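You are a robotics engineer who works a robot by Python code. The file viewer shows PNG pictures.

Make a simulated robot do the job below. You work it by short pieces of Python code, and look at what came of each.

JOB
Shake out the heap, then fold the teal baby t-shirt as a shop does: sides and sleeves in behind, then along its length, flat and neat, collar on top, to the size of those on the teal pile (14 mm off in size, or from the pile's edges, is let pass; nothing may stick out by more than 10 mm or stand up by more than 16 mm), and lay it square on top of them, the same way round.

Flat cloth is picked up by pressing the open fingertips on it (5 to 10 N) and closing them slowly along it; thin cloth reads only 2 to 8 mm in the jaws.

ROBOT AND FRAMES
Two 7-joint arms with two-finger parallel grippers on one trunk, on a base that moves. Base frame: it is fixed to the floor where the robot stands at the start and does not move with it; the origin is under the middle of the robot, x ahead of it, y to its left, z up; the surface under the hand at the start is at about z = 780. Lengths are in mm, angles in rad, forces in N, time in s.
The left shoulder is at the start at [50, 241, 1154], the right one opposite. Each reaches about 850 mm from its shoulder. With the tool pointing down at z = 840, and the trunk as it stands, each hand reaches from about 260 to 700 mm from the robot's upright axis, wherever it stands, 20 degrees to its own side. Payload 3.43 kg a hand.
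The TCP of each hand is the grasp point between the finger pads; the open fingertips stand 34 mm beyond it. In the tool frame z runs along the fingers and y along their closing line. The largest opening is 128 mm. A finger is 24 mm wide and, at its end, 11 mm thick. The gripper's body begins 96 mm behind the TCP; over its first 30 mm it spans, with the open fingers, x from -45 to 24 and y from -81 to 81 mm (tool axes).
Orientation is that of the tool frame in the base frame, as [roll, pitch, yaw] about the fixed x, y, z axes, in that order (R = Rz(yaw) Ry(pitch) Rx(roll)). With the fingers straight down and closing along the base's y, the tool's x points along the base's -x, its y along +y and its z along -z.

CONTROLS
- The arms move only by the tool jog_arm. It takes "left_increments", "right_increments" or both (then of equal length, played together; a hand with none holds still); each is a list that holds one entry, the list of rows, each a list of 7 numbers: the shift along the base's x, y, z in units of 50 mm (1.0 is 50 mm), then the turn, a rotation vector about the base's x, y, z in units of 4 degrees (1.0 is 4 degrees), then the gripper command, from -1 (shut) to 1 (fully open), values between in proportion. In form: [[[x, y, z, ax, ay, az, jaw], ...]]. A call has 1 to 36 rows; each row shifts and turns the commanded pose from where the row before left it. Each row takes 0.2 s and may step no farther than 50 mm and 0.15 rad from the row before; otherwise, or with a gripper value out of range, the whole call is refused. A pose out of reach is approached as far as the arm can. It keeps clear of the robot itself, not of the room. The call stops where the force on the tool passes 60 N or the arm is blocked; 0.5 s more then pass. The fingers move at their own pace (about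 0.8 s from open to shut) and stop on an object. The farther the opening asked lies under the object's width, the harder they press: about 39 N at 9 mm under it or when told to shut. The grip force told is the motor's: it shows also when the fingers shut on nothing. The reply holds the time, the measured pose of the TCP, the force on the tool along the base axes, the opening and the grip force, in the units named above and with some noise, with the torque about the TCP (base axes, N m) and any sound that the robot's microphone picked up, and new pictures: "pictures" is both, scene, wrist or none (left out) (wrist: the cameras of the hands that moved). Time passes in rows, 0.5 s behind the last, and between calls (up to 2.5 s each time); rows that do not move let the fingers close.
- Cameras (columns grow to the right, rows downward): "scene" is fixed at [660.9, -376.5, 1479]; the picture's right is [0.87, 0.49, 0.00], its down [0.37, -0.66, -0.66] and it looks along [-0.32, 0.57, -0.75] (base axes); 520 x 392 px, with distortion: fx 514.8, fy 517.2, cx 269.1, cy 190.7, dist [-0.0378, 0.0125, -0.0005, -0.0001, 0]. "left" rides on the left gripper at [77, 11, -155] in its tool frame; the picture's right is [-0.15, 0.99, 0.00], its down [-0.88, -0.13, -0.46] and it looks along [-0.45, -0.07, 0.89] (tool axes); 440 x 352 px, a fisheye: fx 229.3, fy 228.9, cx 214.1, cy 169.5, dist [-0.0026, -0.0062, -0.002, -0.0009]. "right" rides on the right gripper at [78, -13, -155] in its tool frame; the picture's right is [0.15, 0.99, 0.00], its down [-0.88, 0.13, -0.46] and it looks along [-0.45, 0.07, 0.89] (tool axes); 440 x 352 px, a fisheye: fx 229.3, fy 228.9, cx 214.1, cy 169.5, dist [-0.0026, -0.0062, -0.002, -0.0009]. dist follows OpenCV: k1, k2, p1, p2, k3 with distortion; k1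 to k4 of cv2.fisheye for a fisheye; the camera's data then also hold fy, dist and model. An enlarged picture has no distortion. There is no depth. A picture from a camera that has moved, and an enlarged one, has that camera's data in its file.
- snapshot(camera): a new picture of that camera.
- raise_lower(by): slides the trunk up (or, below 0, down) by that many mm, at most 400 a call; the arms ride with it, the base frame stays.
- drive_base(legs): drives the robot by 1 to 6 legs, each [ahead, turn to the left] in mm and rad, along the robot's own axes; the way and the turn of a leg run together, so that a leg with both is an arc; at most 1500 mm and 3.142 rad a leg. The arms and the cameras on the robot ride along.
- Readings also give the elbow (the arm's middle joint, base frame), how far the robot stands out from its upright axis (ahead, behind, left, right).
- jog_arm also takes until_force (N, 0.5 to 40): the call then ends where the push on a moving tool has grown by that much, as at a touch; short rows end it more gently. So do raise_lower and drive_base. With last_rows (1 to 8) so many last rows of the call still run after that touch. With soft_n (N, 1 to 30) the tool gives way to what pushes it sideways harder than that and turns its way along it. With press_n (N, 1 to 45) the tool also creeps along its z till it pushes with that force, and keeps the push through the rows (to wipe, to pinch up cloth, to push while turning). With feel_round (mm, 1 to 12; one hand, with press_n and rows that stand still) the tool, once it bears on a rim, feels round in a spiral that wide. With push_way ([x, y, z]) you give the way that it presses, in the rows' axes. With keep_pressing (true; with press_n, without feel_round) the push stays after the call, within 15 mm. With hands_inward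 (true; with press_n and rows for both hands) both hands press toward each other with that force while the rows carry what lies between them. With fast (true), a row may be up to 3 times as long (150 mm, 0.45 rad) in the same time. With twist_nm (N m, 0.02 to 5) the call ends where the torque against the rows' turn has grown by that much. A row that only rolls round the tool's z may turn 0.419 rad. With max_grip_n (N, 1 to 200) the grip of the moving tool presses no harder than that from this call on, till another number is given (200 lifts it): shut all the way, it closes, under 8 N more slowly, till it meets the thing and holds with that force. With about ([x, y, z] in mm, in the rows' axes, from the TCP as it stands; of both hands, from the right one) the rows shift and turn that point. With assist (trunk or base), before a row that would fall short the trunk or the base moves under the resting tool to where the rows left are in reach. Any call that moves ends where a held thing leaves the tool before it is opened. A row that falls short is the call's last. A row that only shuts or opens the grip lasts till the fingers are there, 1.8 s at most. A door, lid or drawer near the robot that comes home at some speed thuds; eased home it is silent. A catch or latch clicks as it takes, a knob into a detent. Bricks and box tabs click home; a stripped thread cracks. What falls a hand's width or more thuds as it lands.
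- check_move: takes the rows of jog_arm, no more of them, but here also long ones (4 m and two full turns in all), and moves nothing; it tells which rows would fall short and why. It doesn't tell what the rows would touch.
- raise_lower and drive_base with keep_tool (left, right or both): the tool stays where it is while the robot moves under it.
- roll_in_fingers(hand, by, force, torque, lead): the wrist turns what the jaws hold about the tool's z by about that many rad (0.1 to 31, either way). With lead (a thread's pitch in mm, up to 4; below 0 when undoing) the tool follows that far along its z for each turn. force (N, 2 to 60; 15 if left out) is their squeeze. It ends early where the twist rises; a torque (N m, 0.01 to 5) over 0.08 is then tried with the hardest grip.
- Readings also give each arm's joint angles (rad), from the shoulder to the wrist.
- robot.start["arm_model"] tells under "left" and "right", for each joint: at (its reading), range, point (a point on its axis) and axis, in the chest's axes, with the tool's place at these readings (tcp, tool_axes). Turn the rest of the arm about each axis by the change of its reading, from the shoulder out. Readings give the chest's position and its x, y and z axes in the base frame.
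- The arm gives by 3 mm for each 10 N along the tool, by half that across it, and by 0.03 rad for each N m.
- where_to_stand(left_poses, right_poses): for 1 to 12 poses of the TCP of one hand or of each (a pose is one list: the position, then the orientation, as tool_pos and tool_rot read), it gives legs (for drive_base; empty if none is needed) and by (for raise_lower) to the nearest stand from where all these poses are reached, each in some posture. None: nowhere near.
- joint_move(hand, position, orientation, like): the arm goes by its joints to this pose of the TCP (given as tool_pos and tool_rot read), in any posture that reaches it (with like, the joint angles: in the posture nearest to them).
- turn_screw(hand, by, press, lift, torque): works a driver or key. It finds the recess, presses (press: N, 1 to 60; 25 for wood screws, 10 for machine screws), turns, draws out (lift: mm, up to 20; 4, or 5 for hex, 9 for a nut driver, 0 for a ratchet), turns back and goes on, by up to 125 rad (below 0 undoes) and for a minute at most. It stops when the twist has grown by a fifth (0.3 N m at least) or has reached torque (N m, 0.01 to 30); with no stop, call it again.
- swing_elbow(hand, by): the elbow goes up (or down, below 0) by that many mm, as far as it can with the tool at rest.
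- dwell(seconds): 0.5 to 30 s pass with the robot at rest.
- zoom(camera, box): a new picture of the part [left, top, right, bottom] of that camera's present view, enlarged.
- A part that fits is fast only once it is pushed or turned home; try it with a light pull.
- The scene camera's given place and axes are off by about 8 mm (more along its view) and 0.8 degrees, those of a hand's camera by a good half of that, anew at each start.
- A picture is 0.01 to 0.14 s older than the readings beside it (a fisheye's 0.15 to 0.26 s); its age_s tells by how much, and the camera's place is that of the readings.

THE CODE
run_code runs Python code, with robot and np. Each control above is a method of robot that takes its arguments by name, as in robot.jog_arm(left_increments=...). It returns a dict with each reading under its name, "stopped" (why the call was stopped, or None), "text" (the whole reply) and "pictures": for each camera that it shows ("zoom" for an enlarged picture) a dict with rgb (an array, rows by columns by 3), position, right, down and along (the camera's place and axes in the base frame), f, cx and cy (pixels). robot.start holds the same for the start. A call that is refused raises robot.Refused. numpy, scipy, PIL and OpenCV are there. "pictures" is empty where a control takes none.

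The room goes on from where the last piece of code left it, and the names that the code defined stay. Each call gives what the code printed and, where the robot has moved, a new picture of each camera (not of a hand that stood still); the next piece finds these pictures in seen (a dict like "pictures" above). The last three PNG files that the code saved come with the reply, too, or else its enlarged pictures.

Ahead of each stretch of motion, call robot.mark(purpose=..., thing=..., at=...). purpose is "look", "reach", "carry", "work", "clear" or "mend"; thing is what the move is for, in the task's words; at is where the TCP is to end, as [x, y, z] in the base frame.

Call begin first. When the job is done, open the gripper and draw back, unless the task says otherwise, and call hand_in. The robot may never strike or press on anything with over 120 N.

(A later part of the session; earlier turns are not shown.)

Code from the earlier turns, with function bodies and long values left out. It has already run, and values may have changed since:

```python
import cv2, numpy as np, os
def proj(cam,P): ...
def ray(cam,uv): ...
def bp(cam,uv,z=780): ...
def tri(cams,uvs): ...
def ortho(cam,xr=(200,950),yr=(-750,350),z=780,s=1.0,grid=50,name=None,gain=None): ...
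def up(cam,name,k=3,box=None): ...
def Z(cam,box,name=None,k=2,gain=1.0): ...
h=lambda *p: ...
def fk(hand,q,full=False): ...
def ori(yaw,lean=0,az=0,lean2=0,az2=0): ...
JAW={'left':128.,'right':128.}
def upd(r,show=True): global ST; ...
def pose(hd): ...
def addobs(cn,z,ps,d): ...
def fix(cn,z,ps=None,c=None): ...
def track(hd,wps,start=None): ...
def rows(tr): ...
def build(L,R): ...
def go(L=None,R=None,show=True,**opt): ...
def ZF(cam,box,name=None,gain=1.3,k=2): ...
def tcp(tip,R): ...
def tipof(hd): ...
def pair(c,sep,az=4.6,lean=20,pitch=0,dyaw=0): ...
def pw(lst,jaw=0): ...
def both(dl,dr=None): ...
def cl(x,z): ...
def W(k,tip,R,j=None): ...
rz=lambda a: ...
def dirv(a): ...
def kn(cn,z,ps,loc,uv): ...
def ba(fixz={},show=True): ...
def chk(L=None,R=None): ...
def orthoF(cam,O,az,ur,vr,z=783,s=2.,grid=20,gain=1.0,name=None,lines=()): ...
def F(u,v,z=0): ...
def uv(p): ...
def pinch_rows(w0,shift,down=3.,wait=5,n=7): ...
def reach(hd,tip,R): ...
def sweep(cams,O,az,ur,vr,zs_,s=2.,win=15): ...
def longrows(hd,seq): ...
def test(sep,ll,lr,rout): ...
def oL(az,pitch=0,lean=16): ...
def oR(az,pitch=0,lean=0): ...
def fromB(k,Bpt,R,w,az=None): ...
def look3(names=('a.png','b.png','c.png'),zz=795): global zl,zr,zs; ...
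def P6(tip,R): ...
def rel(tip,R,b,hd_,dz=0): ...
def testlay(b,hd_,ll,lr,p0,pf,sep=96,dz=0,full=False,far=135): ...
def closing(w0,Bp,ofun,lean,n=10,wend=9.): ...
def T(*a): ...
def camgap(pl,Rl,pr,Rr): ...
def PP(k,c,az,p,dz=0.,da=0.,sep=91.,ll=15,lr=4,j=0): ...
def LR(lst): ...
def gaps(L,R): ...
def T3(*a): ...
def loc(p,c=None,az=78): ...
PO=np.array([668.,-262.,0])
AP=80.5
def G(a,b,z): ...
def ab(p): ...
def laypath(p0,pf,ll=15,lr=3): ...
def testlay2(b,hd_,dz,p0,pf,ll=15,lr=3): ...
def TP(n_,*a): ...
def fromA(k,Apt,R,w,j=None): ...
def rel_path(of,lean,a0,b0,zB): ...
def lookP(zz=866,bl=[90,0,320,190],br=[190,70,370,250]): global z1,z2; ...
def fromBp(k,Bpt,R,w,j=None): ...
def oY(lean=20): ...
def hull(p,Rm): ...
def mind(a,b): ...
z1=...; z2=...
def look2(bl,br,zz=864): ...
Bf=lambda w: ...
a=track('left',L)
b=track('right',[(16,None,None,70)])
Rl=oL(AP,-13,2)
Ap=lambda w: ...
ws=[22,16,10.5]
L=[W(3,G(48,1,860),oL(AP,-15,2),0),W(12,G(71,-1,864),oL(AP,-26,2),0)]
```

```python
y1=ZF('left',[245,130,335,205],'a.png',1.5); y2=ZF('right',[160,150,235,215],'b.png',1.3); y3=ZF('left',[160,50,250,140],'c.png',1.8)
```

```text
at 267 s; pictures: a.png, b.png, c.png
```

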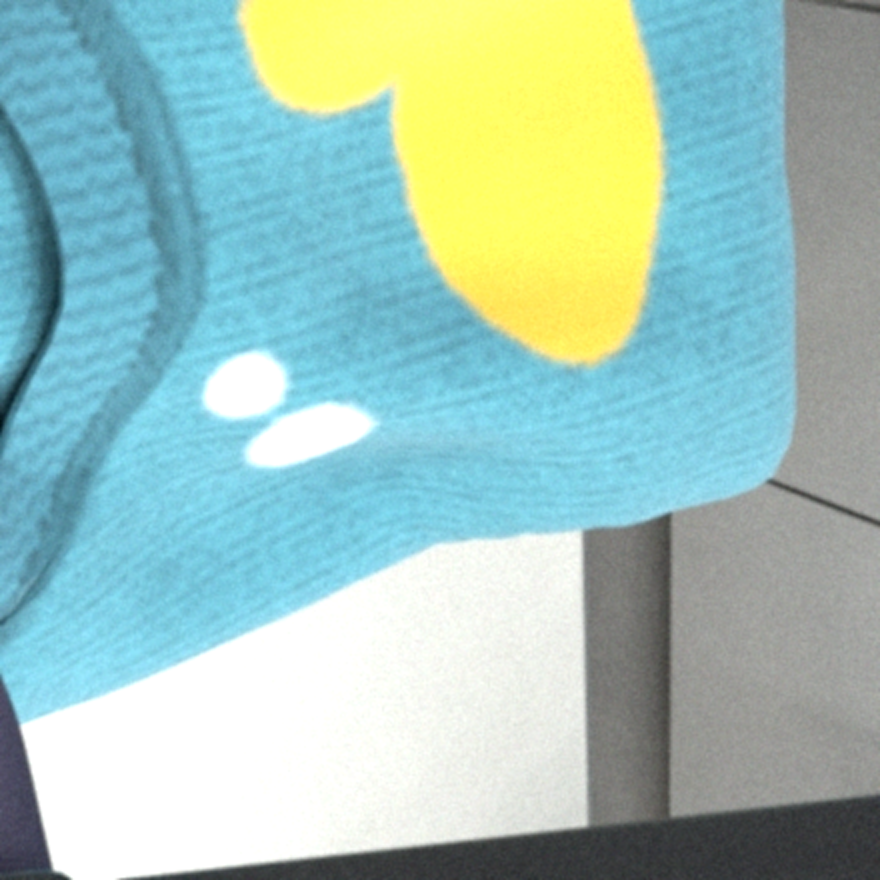

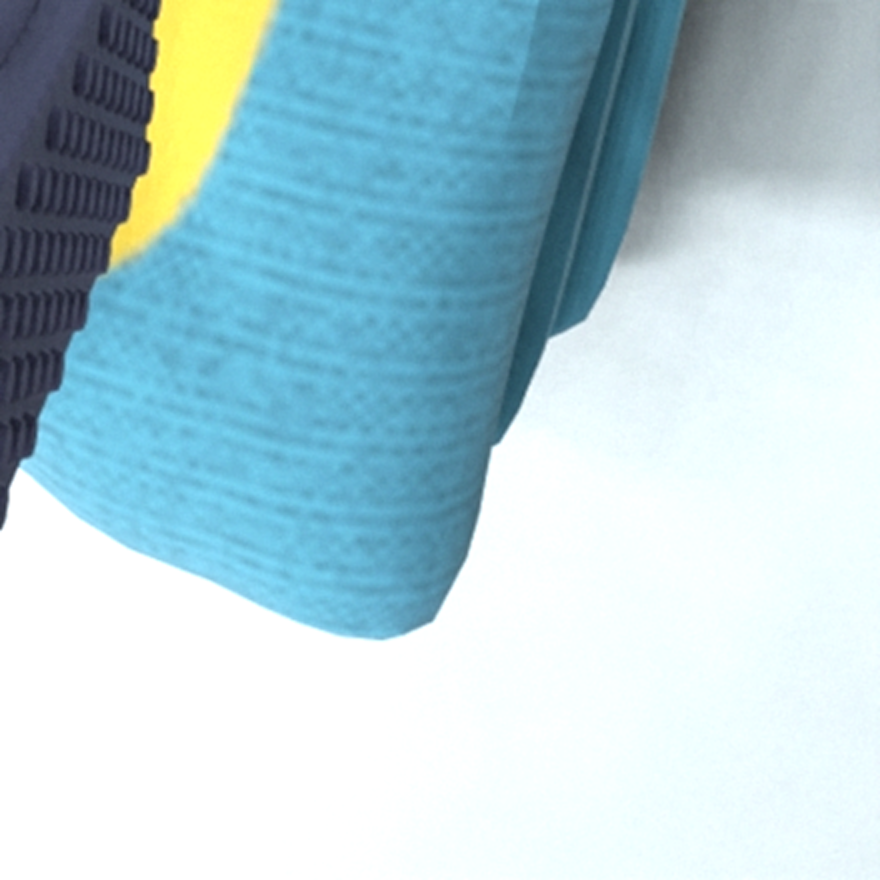

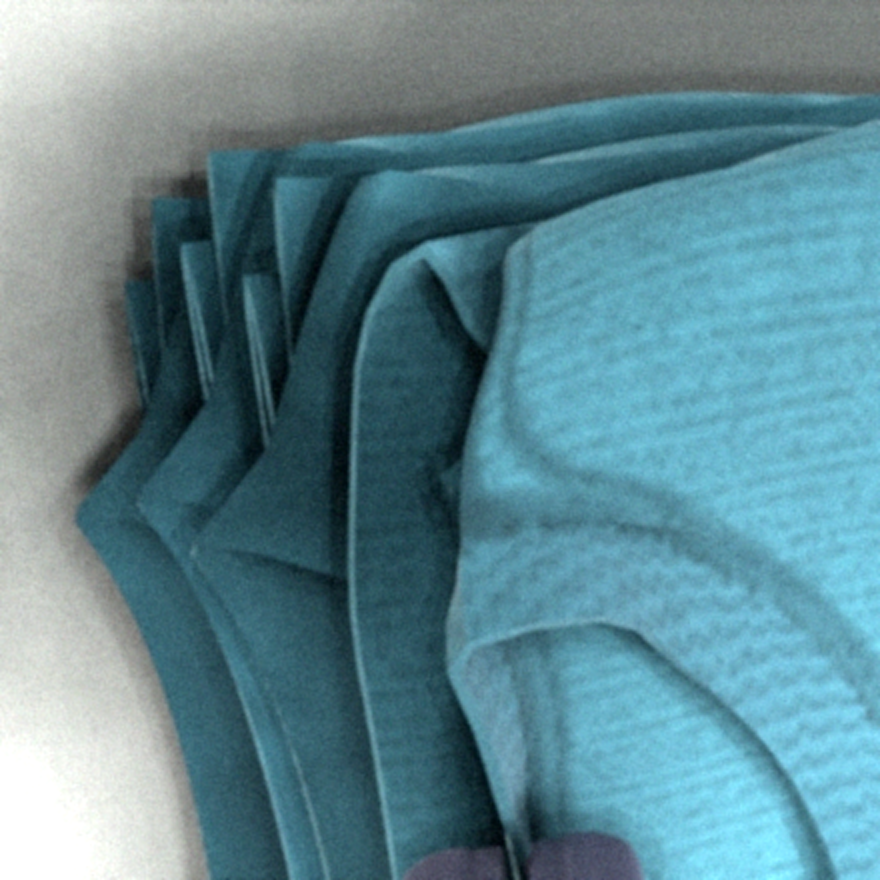

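```python
L=[W(4,G(75,-2,856),oL(AP,-32,2),0),fromA(5,G(74.5,-2,857),oL(AP,-32,2),2,14),fromA(7,G(77,-2,862),oL(AP,-32,2),14,20),fromA(10,G(90,0,868),oL(AP,-28,3),20,20),W(14,G(92,30,895),oL(AP,-20,6),26),W(20,G(62,105,905),oL(AP,-10,10),26)]
R=[(10,None,None,70),W(20,G(-30,-45,950),oR(AP,5,2),124)]
a=track('left',L); b=track('right',R); print(mind(a,b))
if chk(L,R):
    robot.mark(purpose='clear',thing='teal t-shirt collar',at=[float(x) for x in L[-1][1]])
    r=go(L,R)
    look2([130,0,340,140],[110,70,290,225],864)
```

```text
[108, 110, 112, 115, 116, 116, 119, 123, 128, 133, 136, 132, 123, 111, 93, 72, 63, 73, 56, 53, 54]
left_increments 20 max step 19.2 max turn 0.041
right_increments 20 max step 15.1 max turn 0.034
every row is in reach
t 272.0 stopped: None
  left [ 569.7 -176.3  937.9] [169.6  -9.9  -7.6] F [-3.5, 2.3, 3.1] w 25.5 g 0.1 q [1.642, -0.054, -1.606, 1.555, -1.672, 1.351, 1.58]
  right [ 708.1 -301.8  984.2] [-175.     1.9   -9.5] F [0.2, -0.6, -4.8] w 124.3 g 0.0 q [1.861, 0.656, -1.861, 1.255, -1.229, 1.515, 0.625]
[  86.4   61.6 1109.2] [ -35.1 -127.5 1132.9]
at 272 s; pictures: scene, right, left, a.png, b.png, c.png
```

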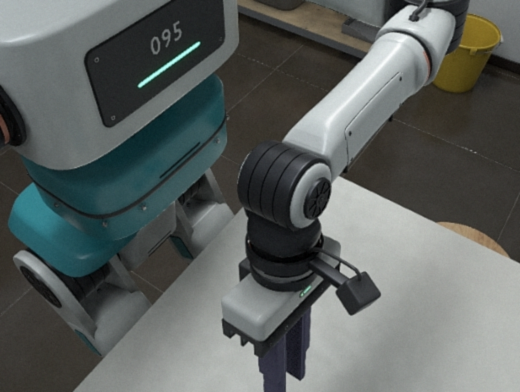

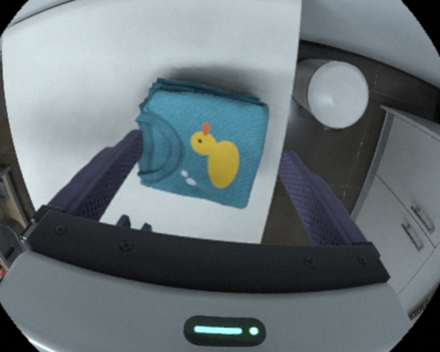

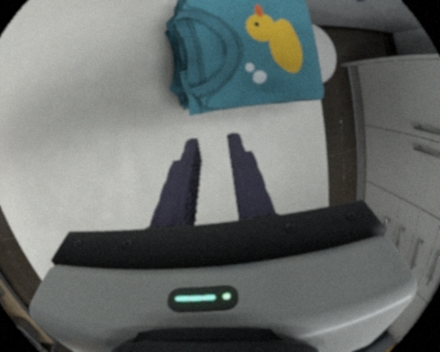

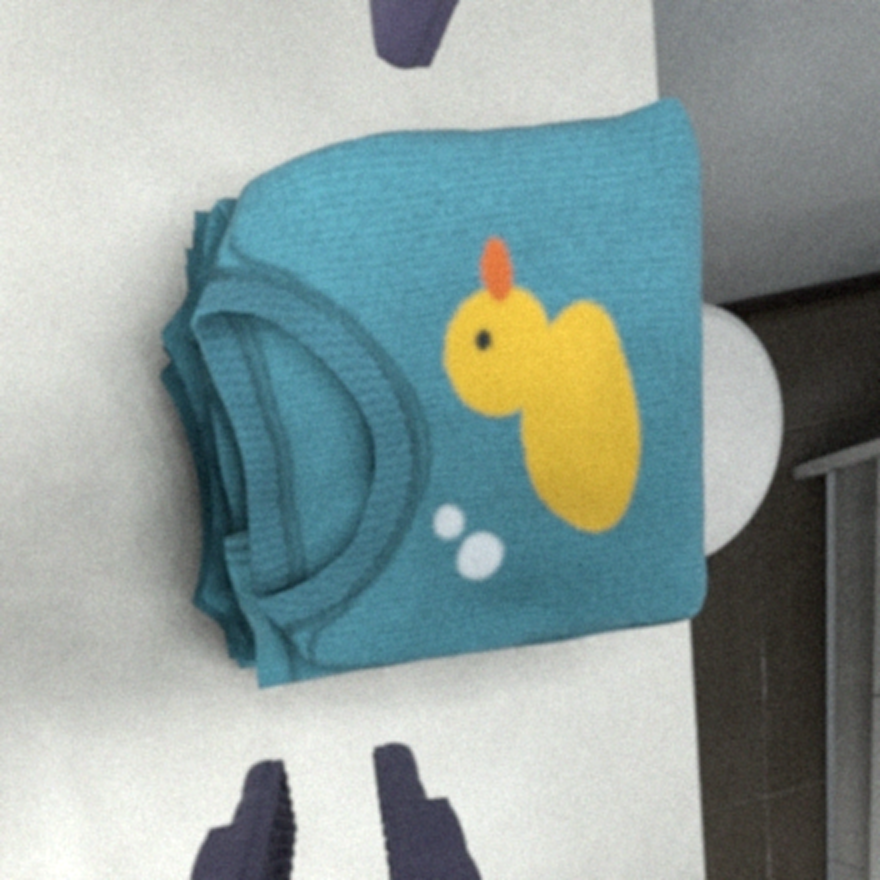

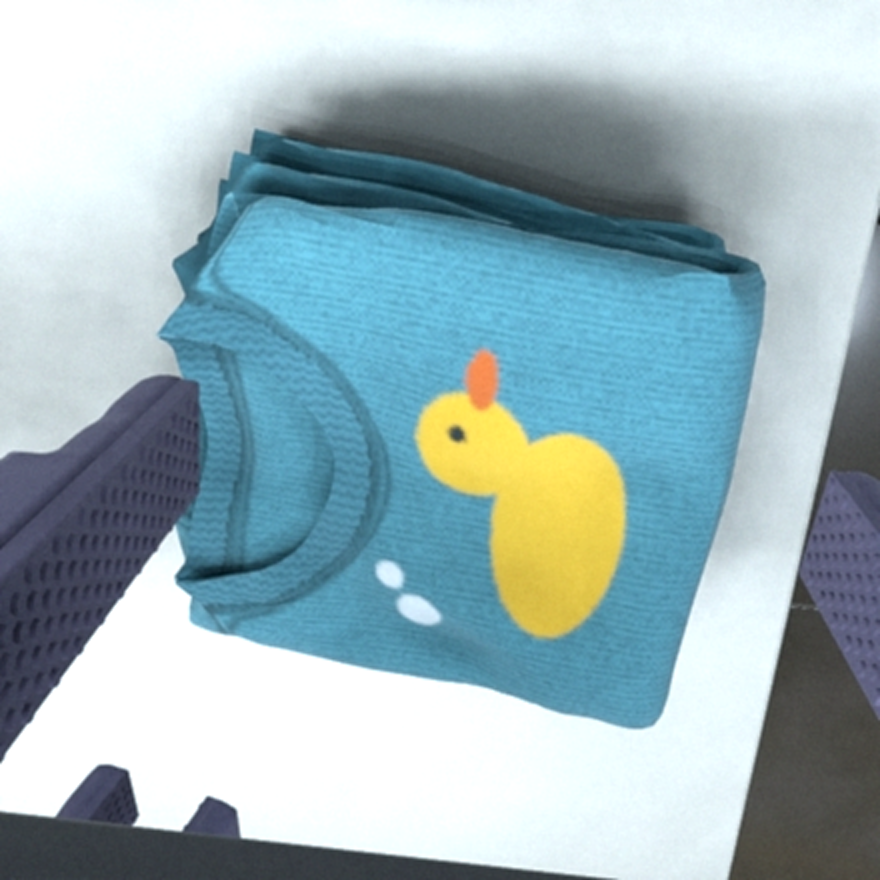

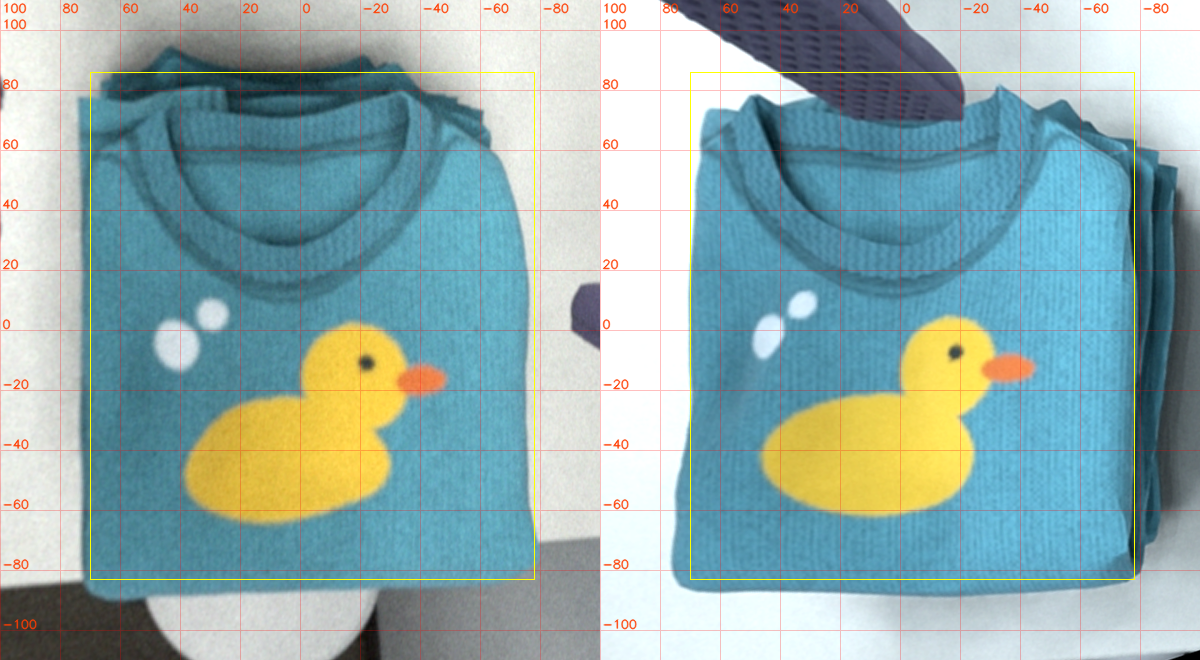

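```python
def hmap(zl_,zr_,lo=845,hi=890,thr=0.3,win=10):
    Hh,sc=sweep([zl_,zr_],PO,AP,(-95,90),(-80,80),np.arange(lo,hi,1.),s=2.,win=win)
    print('    ',' '.join('%3d'%b for b in range(70,-71,-10)))
    for a_ in range(80,-81,-10):
        print('%4d'%a_,' '.join([ (str(int(Hh[int((90-a_)*2),int((80-b_)*2)])) if sc[int((90-a_)*2),int((80-b_)*2)]>thr else ' - ') for b_ in range(70,-71,-10)]))
    return Hh,sc
zl_=ZF('left',[160,0,330,120],'a.png',1.6); zr_=ZF('right',[130,78,275,215],'b.png',1.3)
Hh,sc=hmap(zl_,zr_)
TP('eye',(z1,(484,340)),(z2,(457,434))); TP('bubble1',(z1,(449,522)),(z2,(389,574))); TP('bubble2',(z1,(480,556)),(z2,(418,609)))
TP('beak',(z1,(495,237)),(z2,(485,350))); TP('breast',(z1,(587,300)),(z2,(575,434))); TP('tail',(z1,(596,531)),(z2,(548,637)))
TP('R tip',(z1,(193,319)),(z2,(160,335))); TP('L tip',(z1,(255,597)),(z2,(176,578))); TP('L hem corner',(z1,(259,687)),(z2,(191,622)))
```

```text
70  60  50  40  30  20  10   0 -10 -20 -30 -40 -50 -60 -70
  80  -  845  -   -   -   -   -   -  845  -   -   -  857 868 870
  70 853  -  867 865 864 863 862 857 857 883 883 848 846 846  - 
  60 854  -  865 864 864 862 858 857 857 859 867 847 864 845  - 
  50 857  -  865 864 863 861 859 858 858 862 846 864 864  -   - 
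  40 858 859 865 862 861 867 867 863 862 862 862 863 864  -  886
  30 859 859 865 858 863 869 868 864 862 862 862 863  -  854 887
  20 860 860 865 868 868 870 869 865 864 863 863  -   -   -  884
  10 860 861 865 868 869 870 868 866 866 868 867 866  -   -  884
   0 860 864 865 866 871 870 866 866 867 869 869 868 867  -  886
 -10 860 861 865 872 872 867 865 865 869 870 870 870 869  -  883
 -20 859 859 867 872 869 867 866 865 865 871 872 872 870  -  882
 -30 859 859  -  874 872 868 866 865 871 872 872 872 871  -  880
 -40 862 862 874 874 874 868 867  -  869 871 871 872 871  -  880
 -50 866 866 876 874 873 870 868 866 866 869 870 872 871  -  881
 -60 867 867 877 875 872 870 868 866 866 867 869 872 871  -  877
 -70 867 867  -  868 869 869 868 867 866 866  -  871 871 871 877
 -80  -   -   -  867 866 864 863 861 859 859  -  867 868  -   - 
eye [ -8.7 -20.4 869.6] [0.6 0.6]
bubble1 [  7.1  29.7 869.4] [0.5 0.5]
bubble2 [ -3.   41.3 868.4] [0.6 0.6]
beak [-13.7 -46.3 870.2] [0.7 0.7]
breast [-41.9 -27.4 871.8] [0.4 0.4]
tail [-44.   39.5 872.5] [1. 1.]
R tip [ 79.1 -34.  867.1] [0.4 0.4]
L tip [ 74.7  44.4 870.1] [0.9 0.9]
L hem corner [ 77.6  73.6 851.4] [0.9 0.9]
at 272 s; pictures: a.png, b.png
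```

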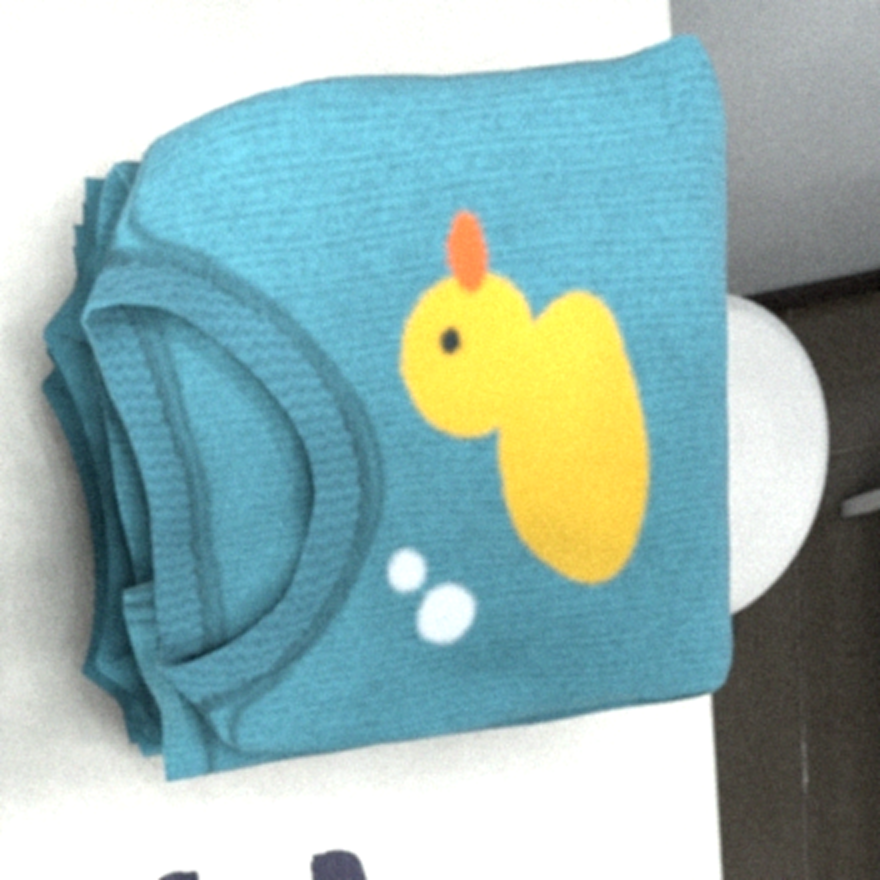

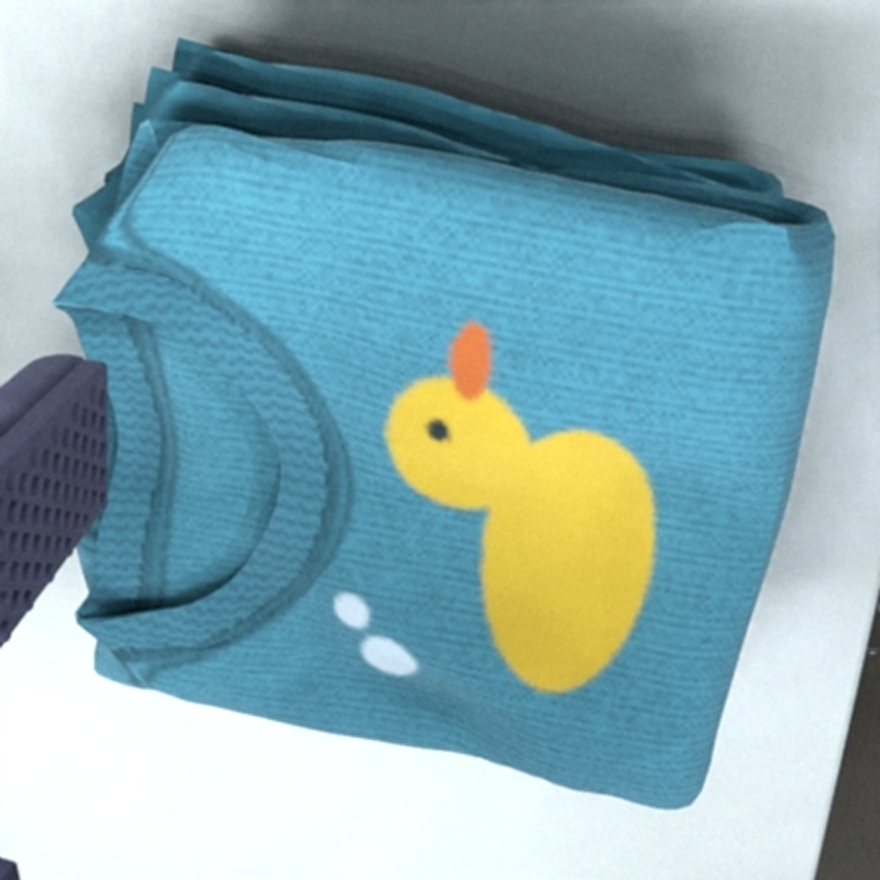

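```python
Rq=oR(AP,0,0)
R=[W(6,G(-46,30,895),Rq,24),W(8,G(-50,41,878),Rq,18),W(13,G(-51,44,853),Rq,18),(17,None,None,18)]
L=[W(8,G(70,125,905),oL(AP,-10,12),26),(17,None,None,26)]
a=track('left',L); b=track('right',R); print(mind(a,b))
if chk(L,R):
    robot.mark(purpose='work',thing='teal t-shirt: pat the fold flat',at=[float(x) for x in R[2][1]])
    r=go(L,R); print(r.get('right_mean force'),ab(tipof('right')))
    y1=ZF('left',[160,0,340,130],'a.png',1.6)
```

```text
[54, 52, 44, 37, 35, 34, 40, 47, 46, 47, 46, 43, 41, 40, 40, 40, 40, 40]
left_increments 17 max step 4.1 max turn 0.006
right_increments 17 max step 21.3 max turn 0.022
every row is in reach
t 275.4 stopped: None
  left [ 550.1 -165.8  938.1] [169.5 -11.6  -7.8] F [-4.7, 2.3, 2.1] w 25.5 g 0.0 q [1.656, -0.026, -1.616, 1.676, -1.71, 1.353, 1.676]
  right [ 616.9 -305.3  887.8] [179.9  -0.2  -9.6] F [1.0, 1.9, -1.5] w 18.0 g 0.2 q [1.826, 0.873, -2.007, 1.773, -1.461, 1.304, 0.916]
[0.98, 1.99, -1.52] [-51.2  43.2 853.8]
at 275 s; pictures: scene, right, left, a.png
```

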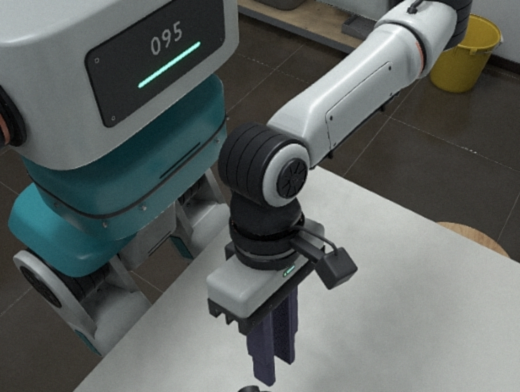

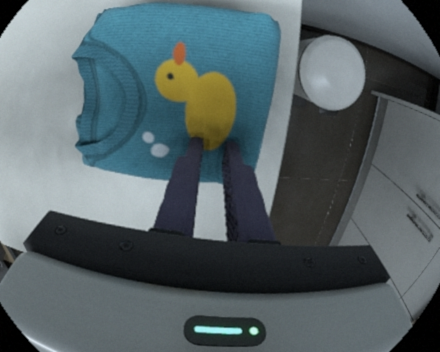

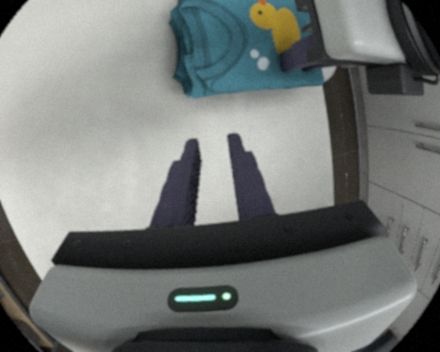

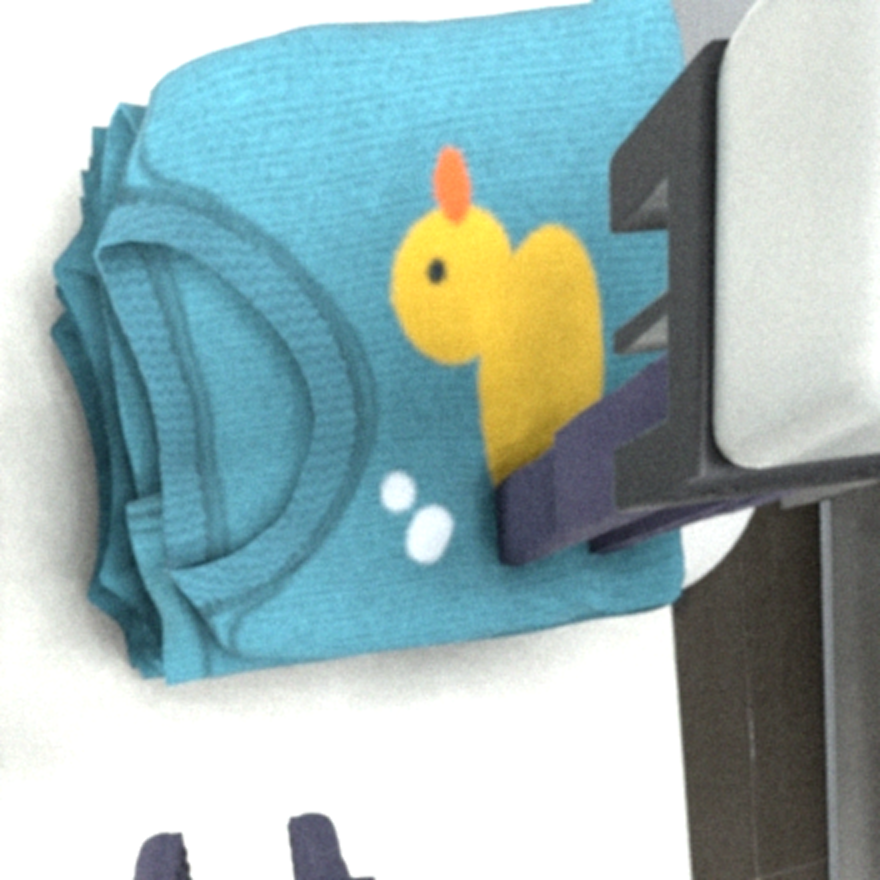

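```python
R=[W(2,G(-52,45,850.5),Rq,18),(6,None,None,18),W(10,G(-52,44,885),Rq,18),W(17,G(-22,-42,945),oR(AP,2,2),124)]
L=[(10,None,None,26),W(17,G(62,108,905),oL(AP,-10,10),26)]
if chk(L,R):
    robot.mark(purpose='work',thing='teal t-shirt: pat the fold flat and lift off',at=[float(x) for x in R[-1][1]])
    r=go(L,R); look2([130,0,340,140],[110,70,290,225],864)
    zl_=ZF('left',[160,0,330,120]); zr_=ZF('right',[130,78,285,220]); Hh,sc=hmap(zl_,zr_)
```

```text
left_increments 17 max step 4.2 max turn 0.007
right_increments 17 max step 22.2 max turn 0.011
every row is in reach
t 279.2 stopped: None
  left [ 567.  -176.6  938.1] [170.4  -9.9  -7.6] F [-4.8, 2.8, 2.7] w 25.5 g 0.0 q [1.648, -0.066, -1.607, 1.55, -1.669, 1.367, 1.59]
  right [ 706.4 -291.6  978.2] [-178.1    2.4   -9.1] F [0.0, 0.3, -5.0] w 123.9 g 0.1 q [1.876, 0.607, -1.904, 1.26, -1.232, 1.518, 0.656]
[  83.7   64.3 1109.5] [ -16.4 -125.6 1126.1]
      70  60  50  40  30  20  10   0 -10 -20 -30 -40 -50 -60 -70
  80  -   -   -   -   -   -   -   -   -   -   -   -   -   -  865
  70 852  -   -  865  -  866 863 860 858 879 865 845  -   -   - 
  60  -   -  863 863 865 866 862 860 859 861 865 863  -   -   - 
  50 859  -  862 862 863 865 863 860 860 862 845 863 863  -   - 
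  40 860 861 862 859 857  -   -  863 862  -  862 863 862  -  880
  30 860 859 860 856  -   -  870 864 863 863 863 862  -   -  854
  20 860 860 859 852  -  872 871 865 864 863 863  -   -   -  854
  10 859  -  866 866 866  -  871 867 866  -   -   -   -   -  879
   0 859 864 865 865 867 867 867 867 868 869 863 866  -   -  876
 -10 859 863 865 867 867 868 864 865 868 869 885 886  -   -  876
 -20 858 858 868 868 867 867 867 863  -  870 872 872  -   -  878
 -30 859 858 864 865 866 867 868 869  -  872 872 871  -   -  877
 -40 860 861 864 864 865 867 866  -  869 869 870 871  -   -  877
 -50 861 862 863 863 864 871 869 868 869 870 870  -  845  -  877
 -60 861 862 861 860 871 870 868 868 869 869 870 870  -   -  872
 -70 860 861  -  853 866 868 868 868 868 869  -   -   -   -  872
 -80 861  -  863 863 863 863 862 862 862 862 871 871  -   -   -
at 279 s; pictures: scene, right, left, a.png, b.png, c.png
```

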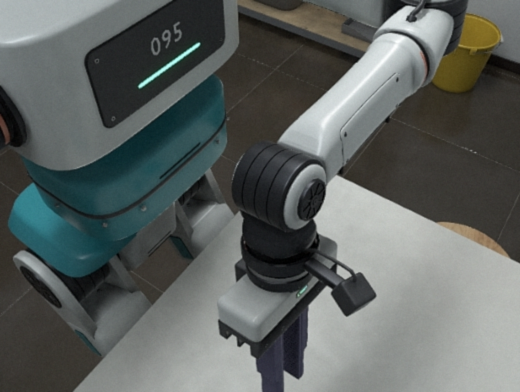

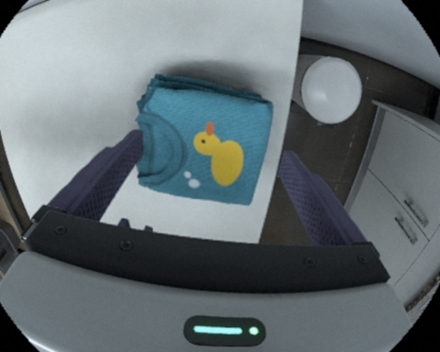

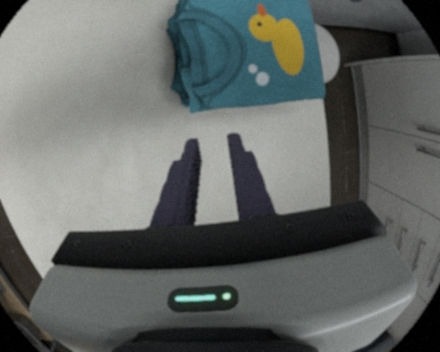

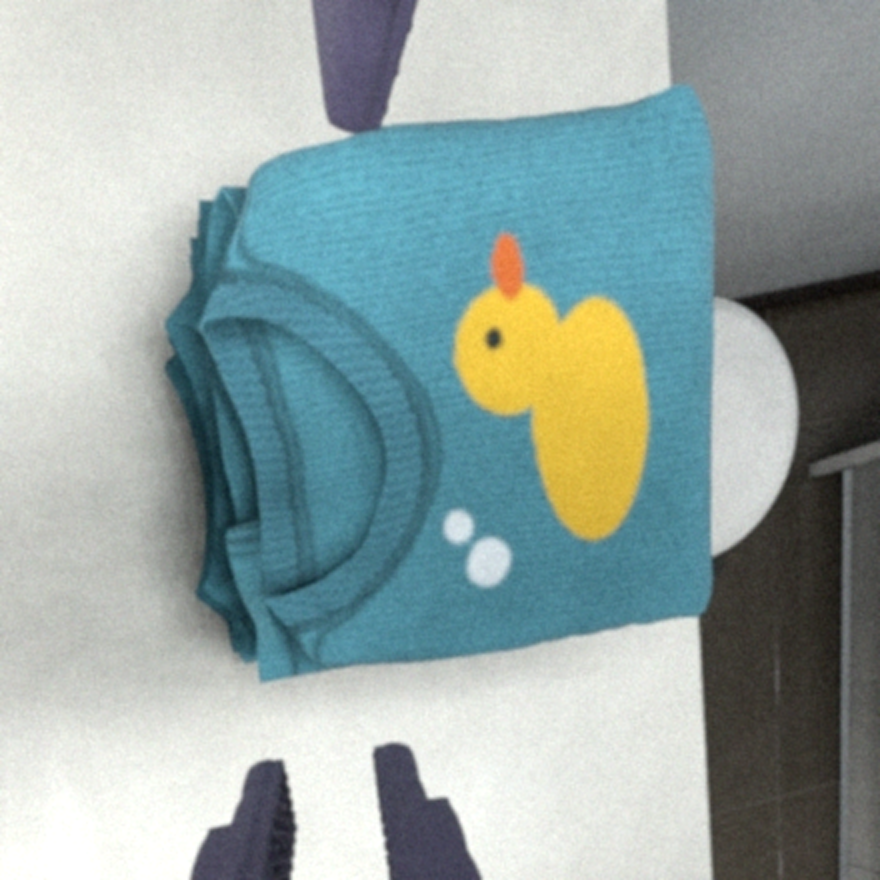

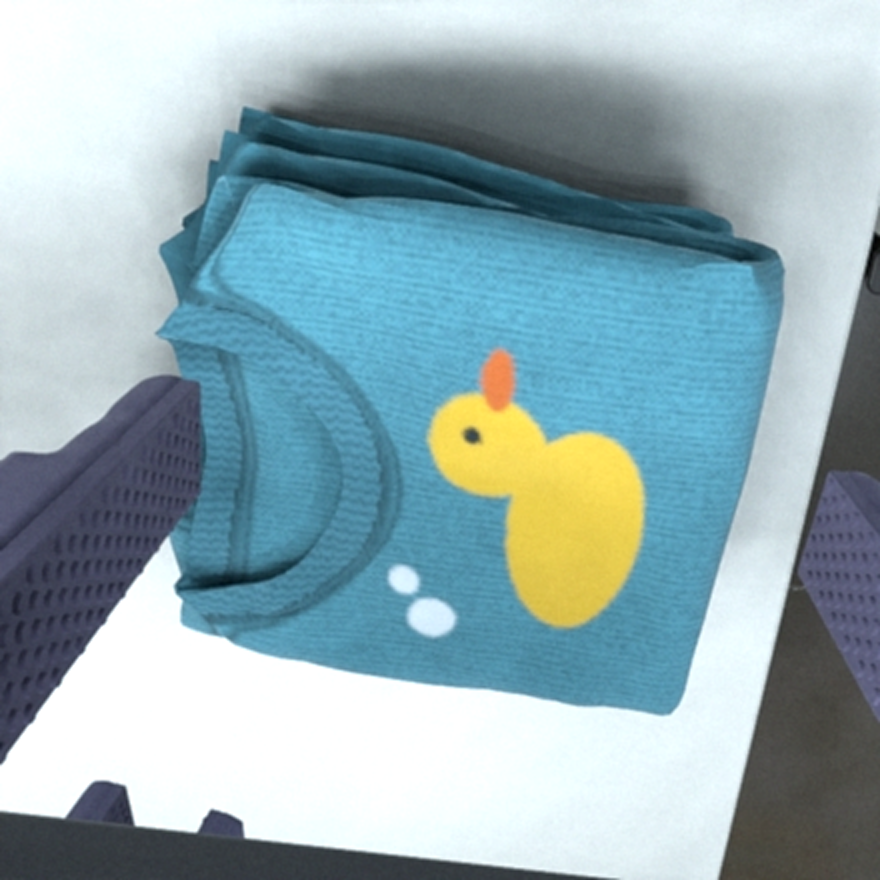

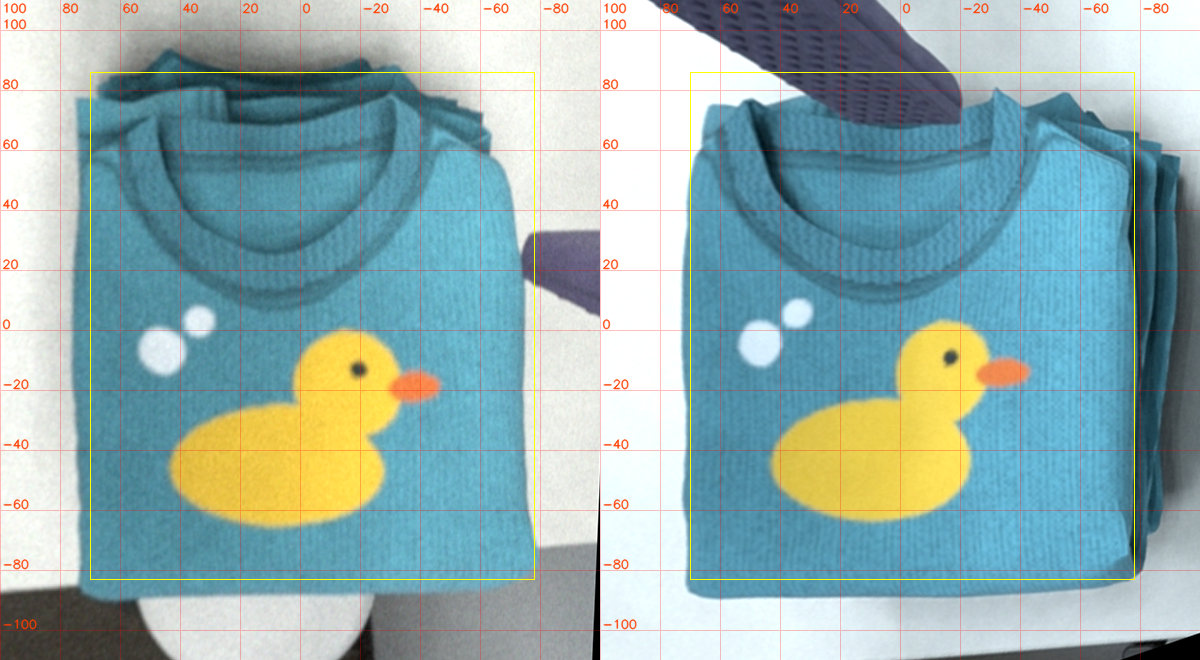

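```python
Rq=oR(AP,0,0)
R=[W(6,G(-34,-34,885),Rq,40),W(11,G(-34,-33,854.5),Rq,36),(13,None,None,36)]
L=[W(8,G(62,122,905),oL(AP,-10,11),26),(13,None,None,26)]
if chk(None,R):
    robot.mark(purpose='work',thing='teal t-shirt: pat its far side flat',at=[float(x) for x in R[1][1]])
    r=go(None,R); print(r.get('right_mean force'),ab(tipof('right')))
    R=[W(5,G(-28,-35,854.5),Rq,36),(7,None,None,36),W(11,G(-28,-35,886),Rq,36),W(19,G(-95,-40,945),oR(AP,0,2),124)]
    if chk(None,R):
        robot.mark(purpose='work',thing='teal t-shirt: ease it square and lift off',at=[float(x) for x in R[-1][1]])
        r=go(None,R); look2([130,0,340,140],[60,60,240,225],864)
```

```text
right_increments 13 max step 13.6 max turn 0.013
every row is in reach
t 282.5 stopped: None
  left [ 566.9 -176.5  938.1] [170.3  -9.9  -7.6] F [-4.0, 3.1, 2.4] w 25.5 g 0.1 q [1.648, -0.065, -1.607, 1.552, -1.669, 1.365, 1.59]
  right [ 695.4 -301.5  888.8] [179.9  -0.2  -9.6] F [2.9, 1.1, -2.7] w 36.3 g 0.1 q [1.754, 0.665, -1.963, 1.393, -1.377, 1.325, 0.74]
[2.91, 1.19, -2.39] [-34.5 -33.6 854.8]
right_increments 19 max step 15.6 max turn 0.006
every row is in reach
t 286.6 stopped: None
  left [ 567.1 -176.5  938. ] [170.3  -9.9  -7.6] F [-4.3, 2.0, 1.7] w 25.5 g 0.0 q [1.648, -0.065, -1.607, 1.552, -1.67, 1.365, 1.59]
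  right [ 692.9 -362.4  977.9] [180.    2.   -9.5] F [1.1, 2.3, -6.0] w 124.3 g 0.1 q [1.899, 0.738, -1.936, 1.278, -1.283, 1.541, 0.552]
[  83.9   64.2 1109.4] [ -84.  -122.9 1126.2]
at 287 s; pictures: scene, right, a.png, b.png, c.png
```

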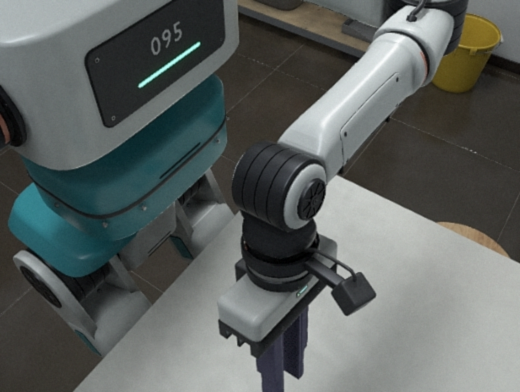

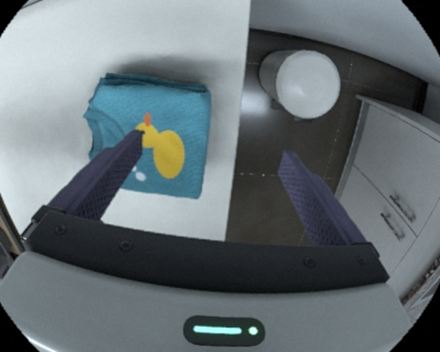

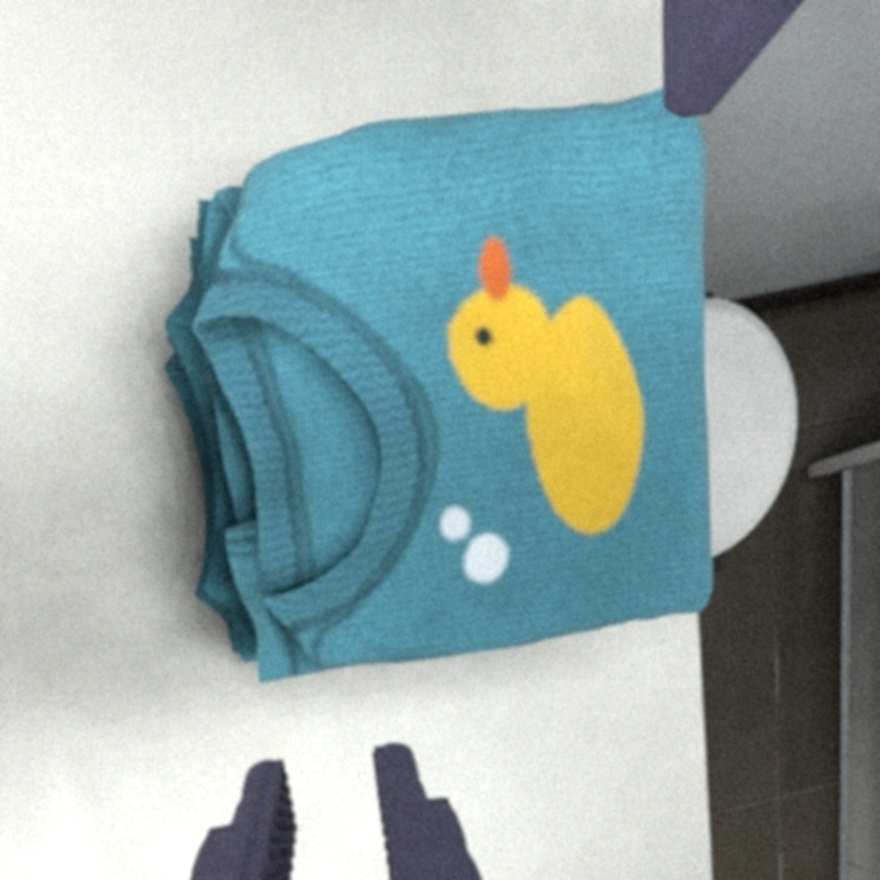

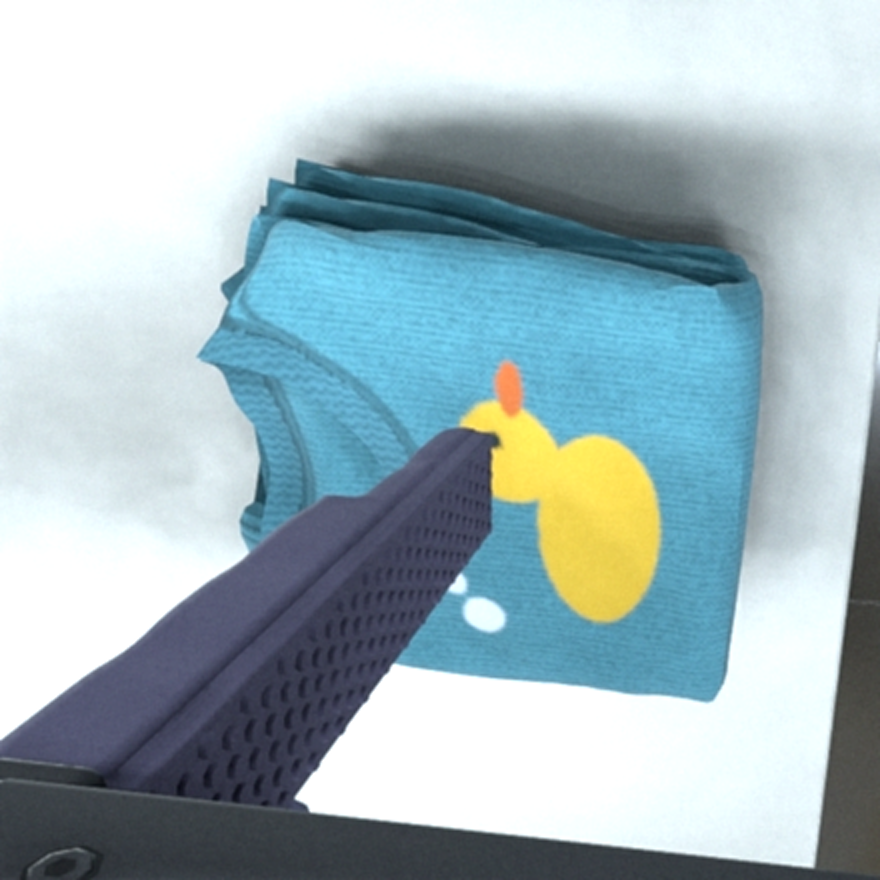

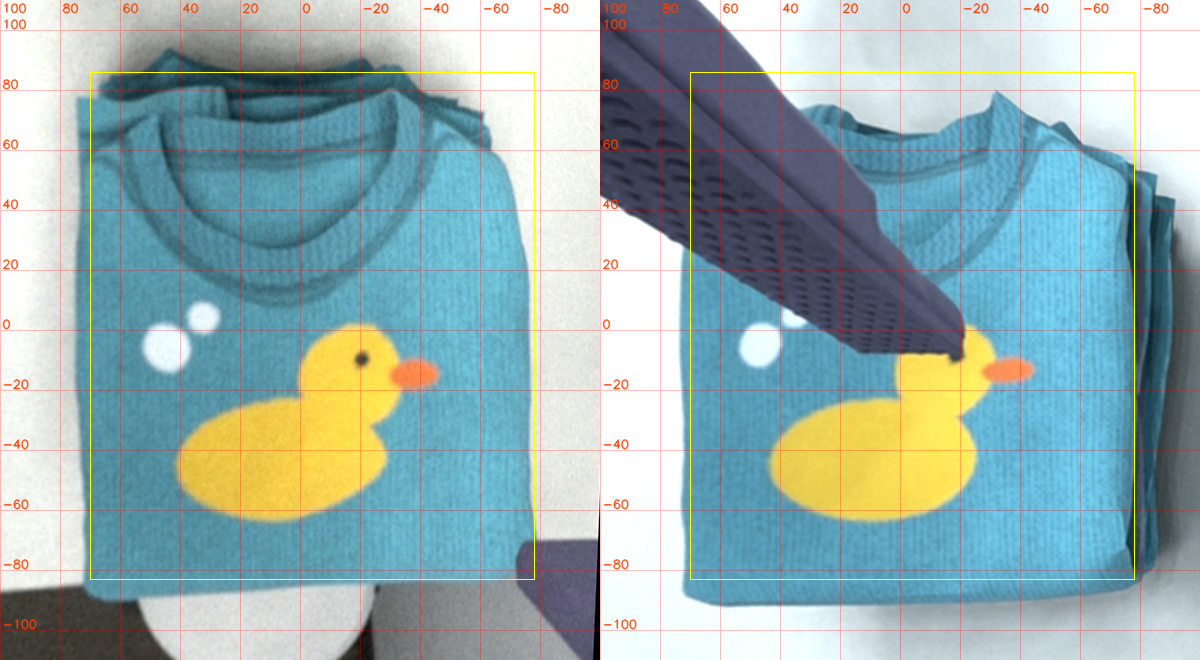

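```python
zl_=ZF('left',[160,0,330,120],'a.png',1.6); zr_=ZF('right',[78,68,220,205],'b.png',1.3); Hh,sc=hmap(zl_,zr_,thr=0.35)
TP('bubble2',(z1,(486,558)),(z2,(484,614))); TP('beak',(z1,(494,237)),(z2,(508,361))); TP('breast',(z1,(583,295)),(z2,(598,435))); TP('tail',(z1,(591,534)),(z2,(605,622)))
TP('R tip',(z1,(195,323)),(z2,(197,356)))
y=ZF('right',[170,70,220,120],'c.png',1.4)
```

```text
70  60  50  40  30  20  10   0 -10 -20 -30 -40 -50 -60 -70
  80  -   -   -   -   -   -   -  852  -   -   -   -   -   -  864
  70  -   -   -   -   -  858 855 853 852  -   -   -   -   -   - 
  60  -   -   -   -   -  857 855 854 869 857 866 847 863 855  - 
  50  -   -   -   -   -   -   -  858 858  -  848 864 864  -   - 
  40  -   -   -   -   -   -   -   -  862 846 863 864 864  -  880
  30 861  -   -   -   -   -   -   -  845 863 863 864 864  -  880
  20 861  -   -   -   -   -   -   -  863 863 863 864 865  -  879
  10 862  -  865  -   -   -   -   -   -   -  863 864 865  -  879
   0 862 865 865 867 867  -   -   -   -   -  865 865 866 867 879
 -10 862 865 866 868 868  -   -  866  -  866 866 866 866 868 878
 -20 861 863 867 867 866 866 865 865 866 867 869 868 867  -  878
 -30 862 863 867 866 866 866 865 864 869 869 869 869 868  -  875
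 -40 863 863 867 866 866 866 865 864 865 868 868 868 867  -  877
 -50 864 864 868 867 865 864 864 863 863 864 866 867 866  -  876
 -60 865 865 868 863 863 863 864 863 863 863 864 867 867  -  873
 -70 864 864  -  857 863 864 864 864 863 863  -  868 868  -  874
 -80 864  -  859 859 858 857 857  -  854 854  -   -   -   -   - 
bubble2 [ -5.5  44.7 866.2] [0.3 0.3]
beak [-14.1 -45.3 866.3] [0.2 0.2]
breast [-41.7 -27.2 868. ] [0.5 0.5]
tail [-46.1  42.2 863.4] [1.7 1.7]
R tip [ 79.6 -32.  863.6] [0.3 0.3]
at 287 s; pictures: a.png, b.png, c.png
```

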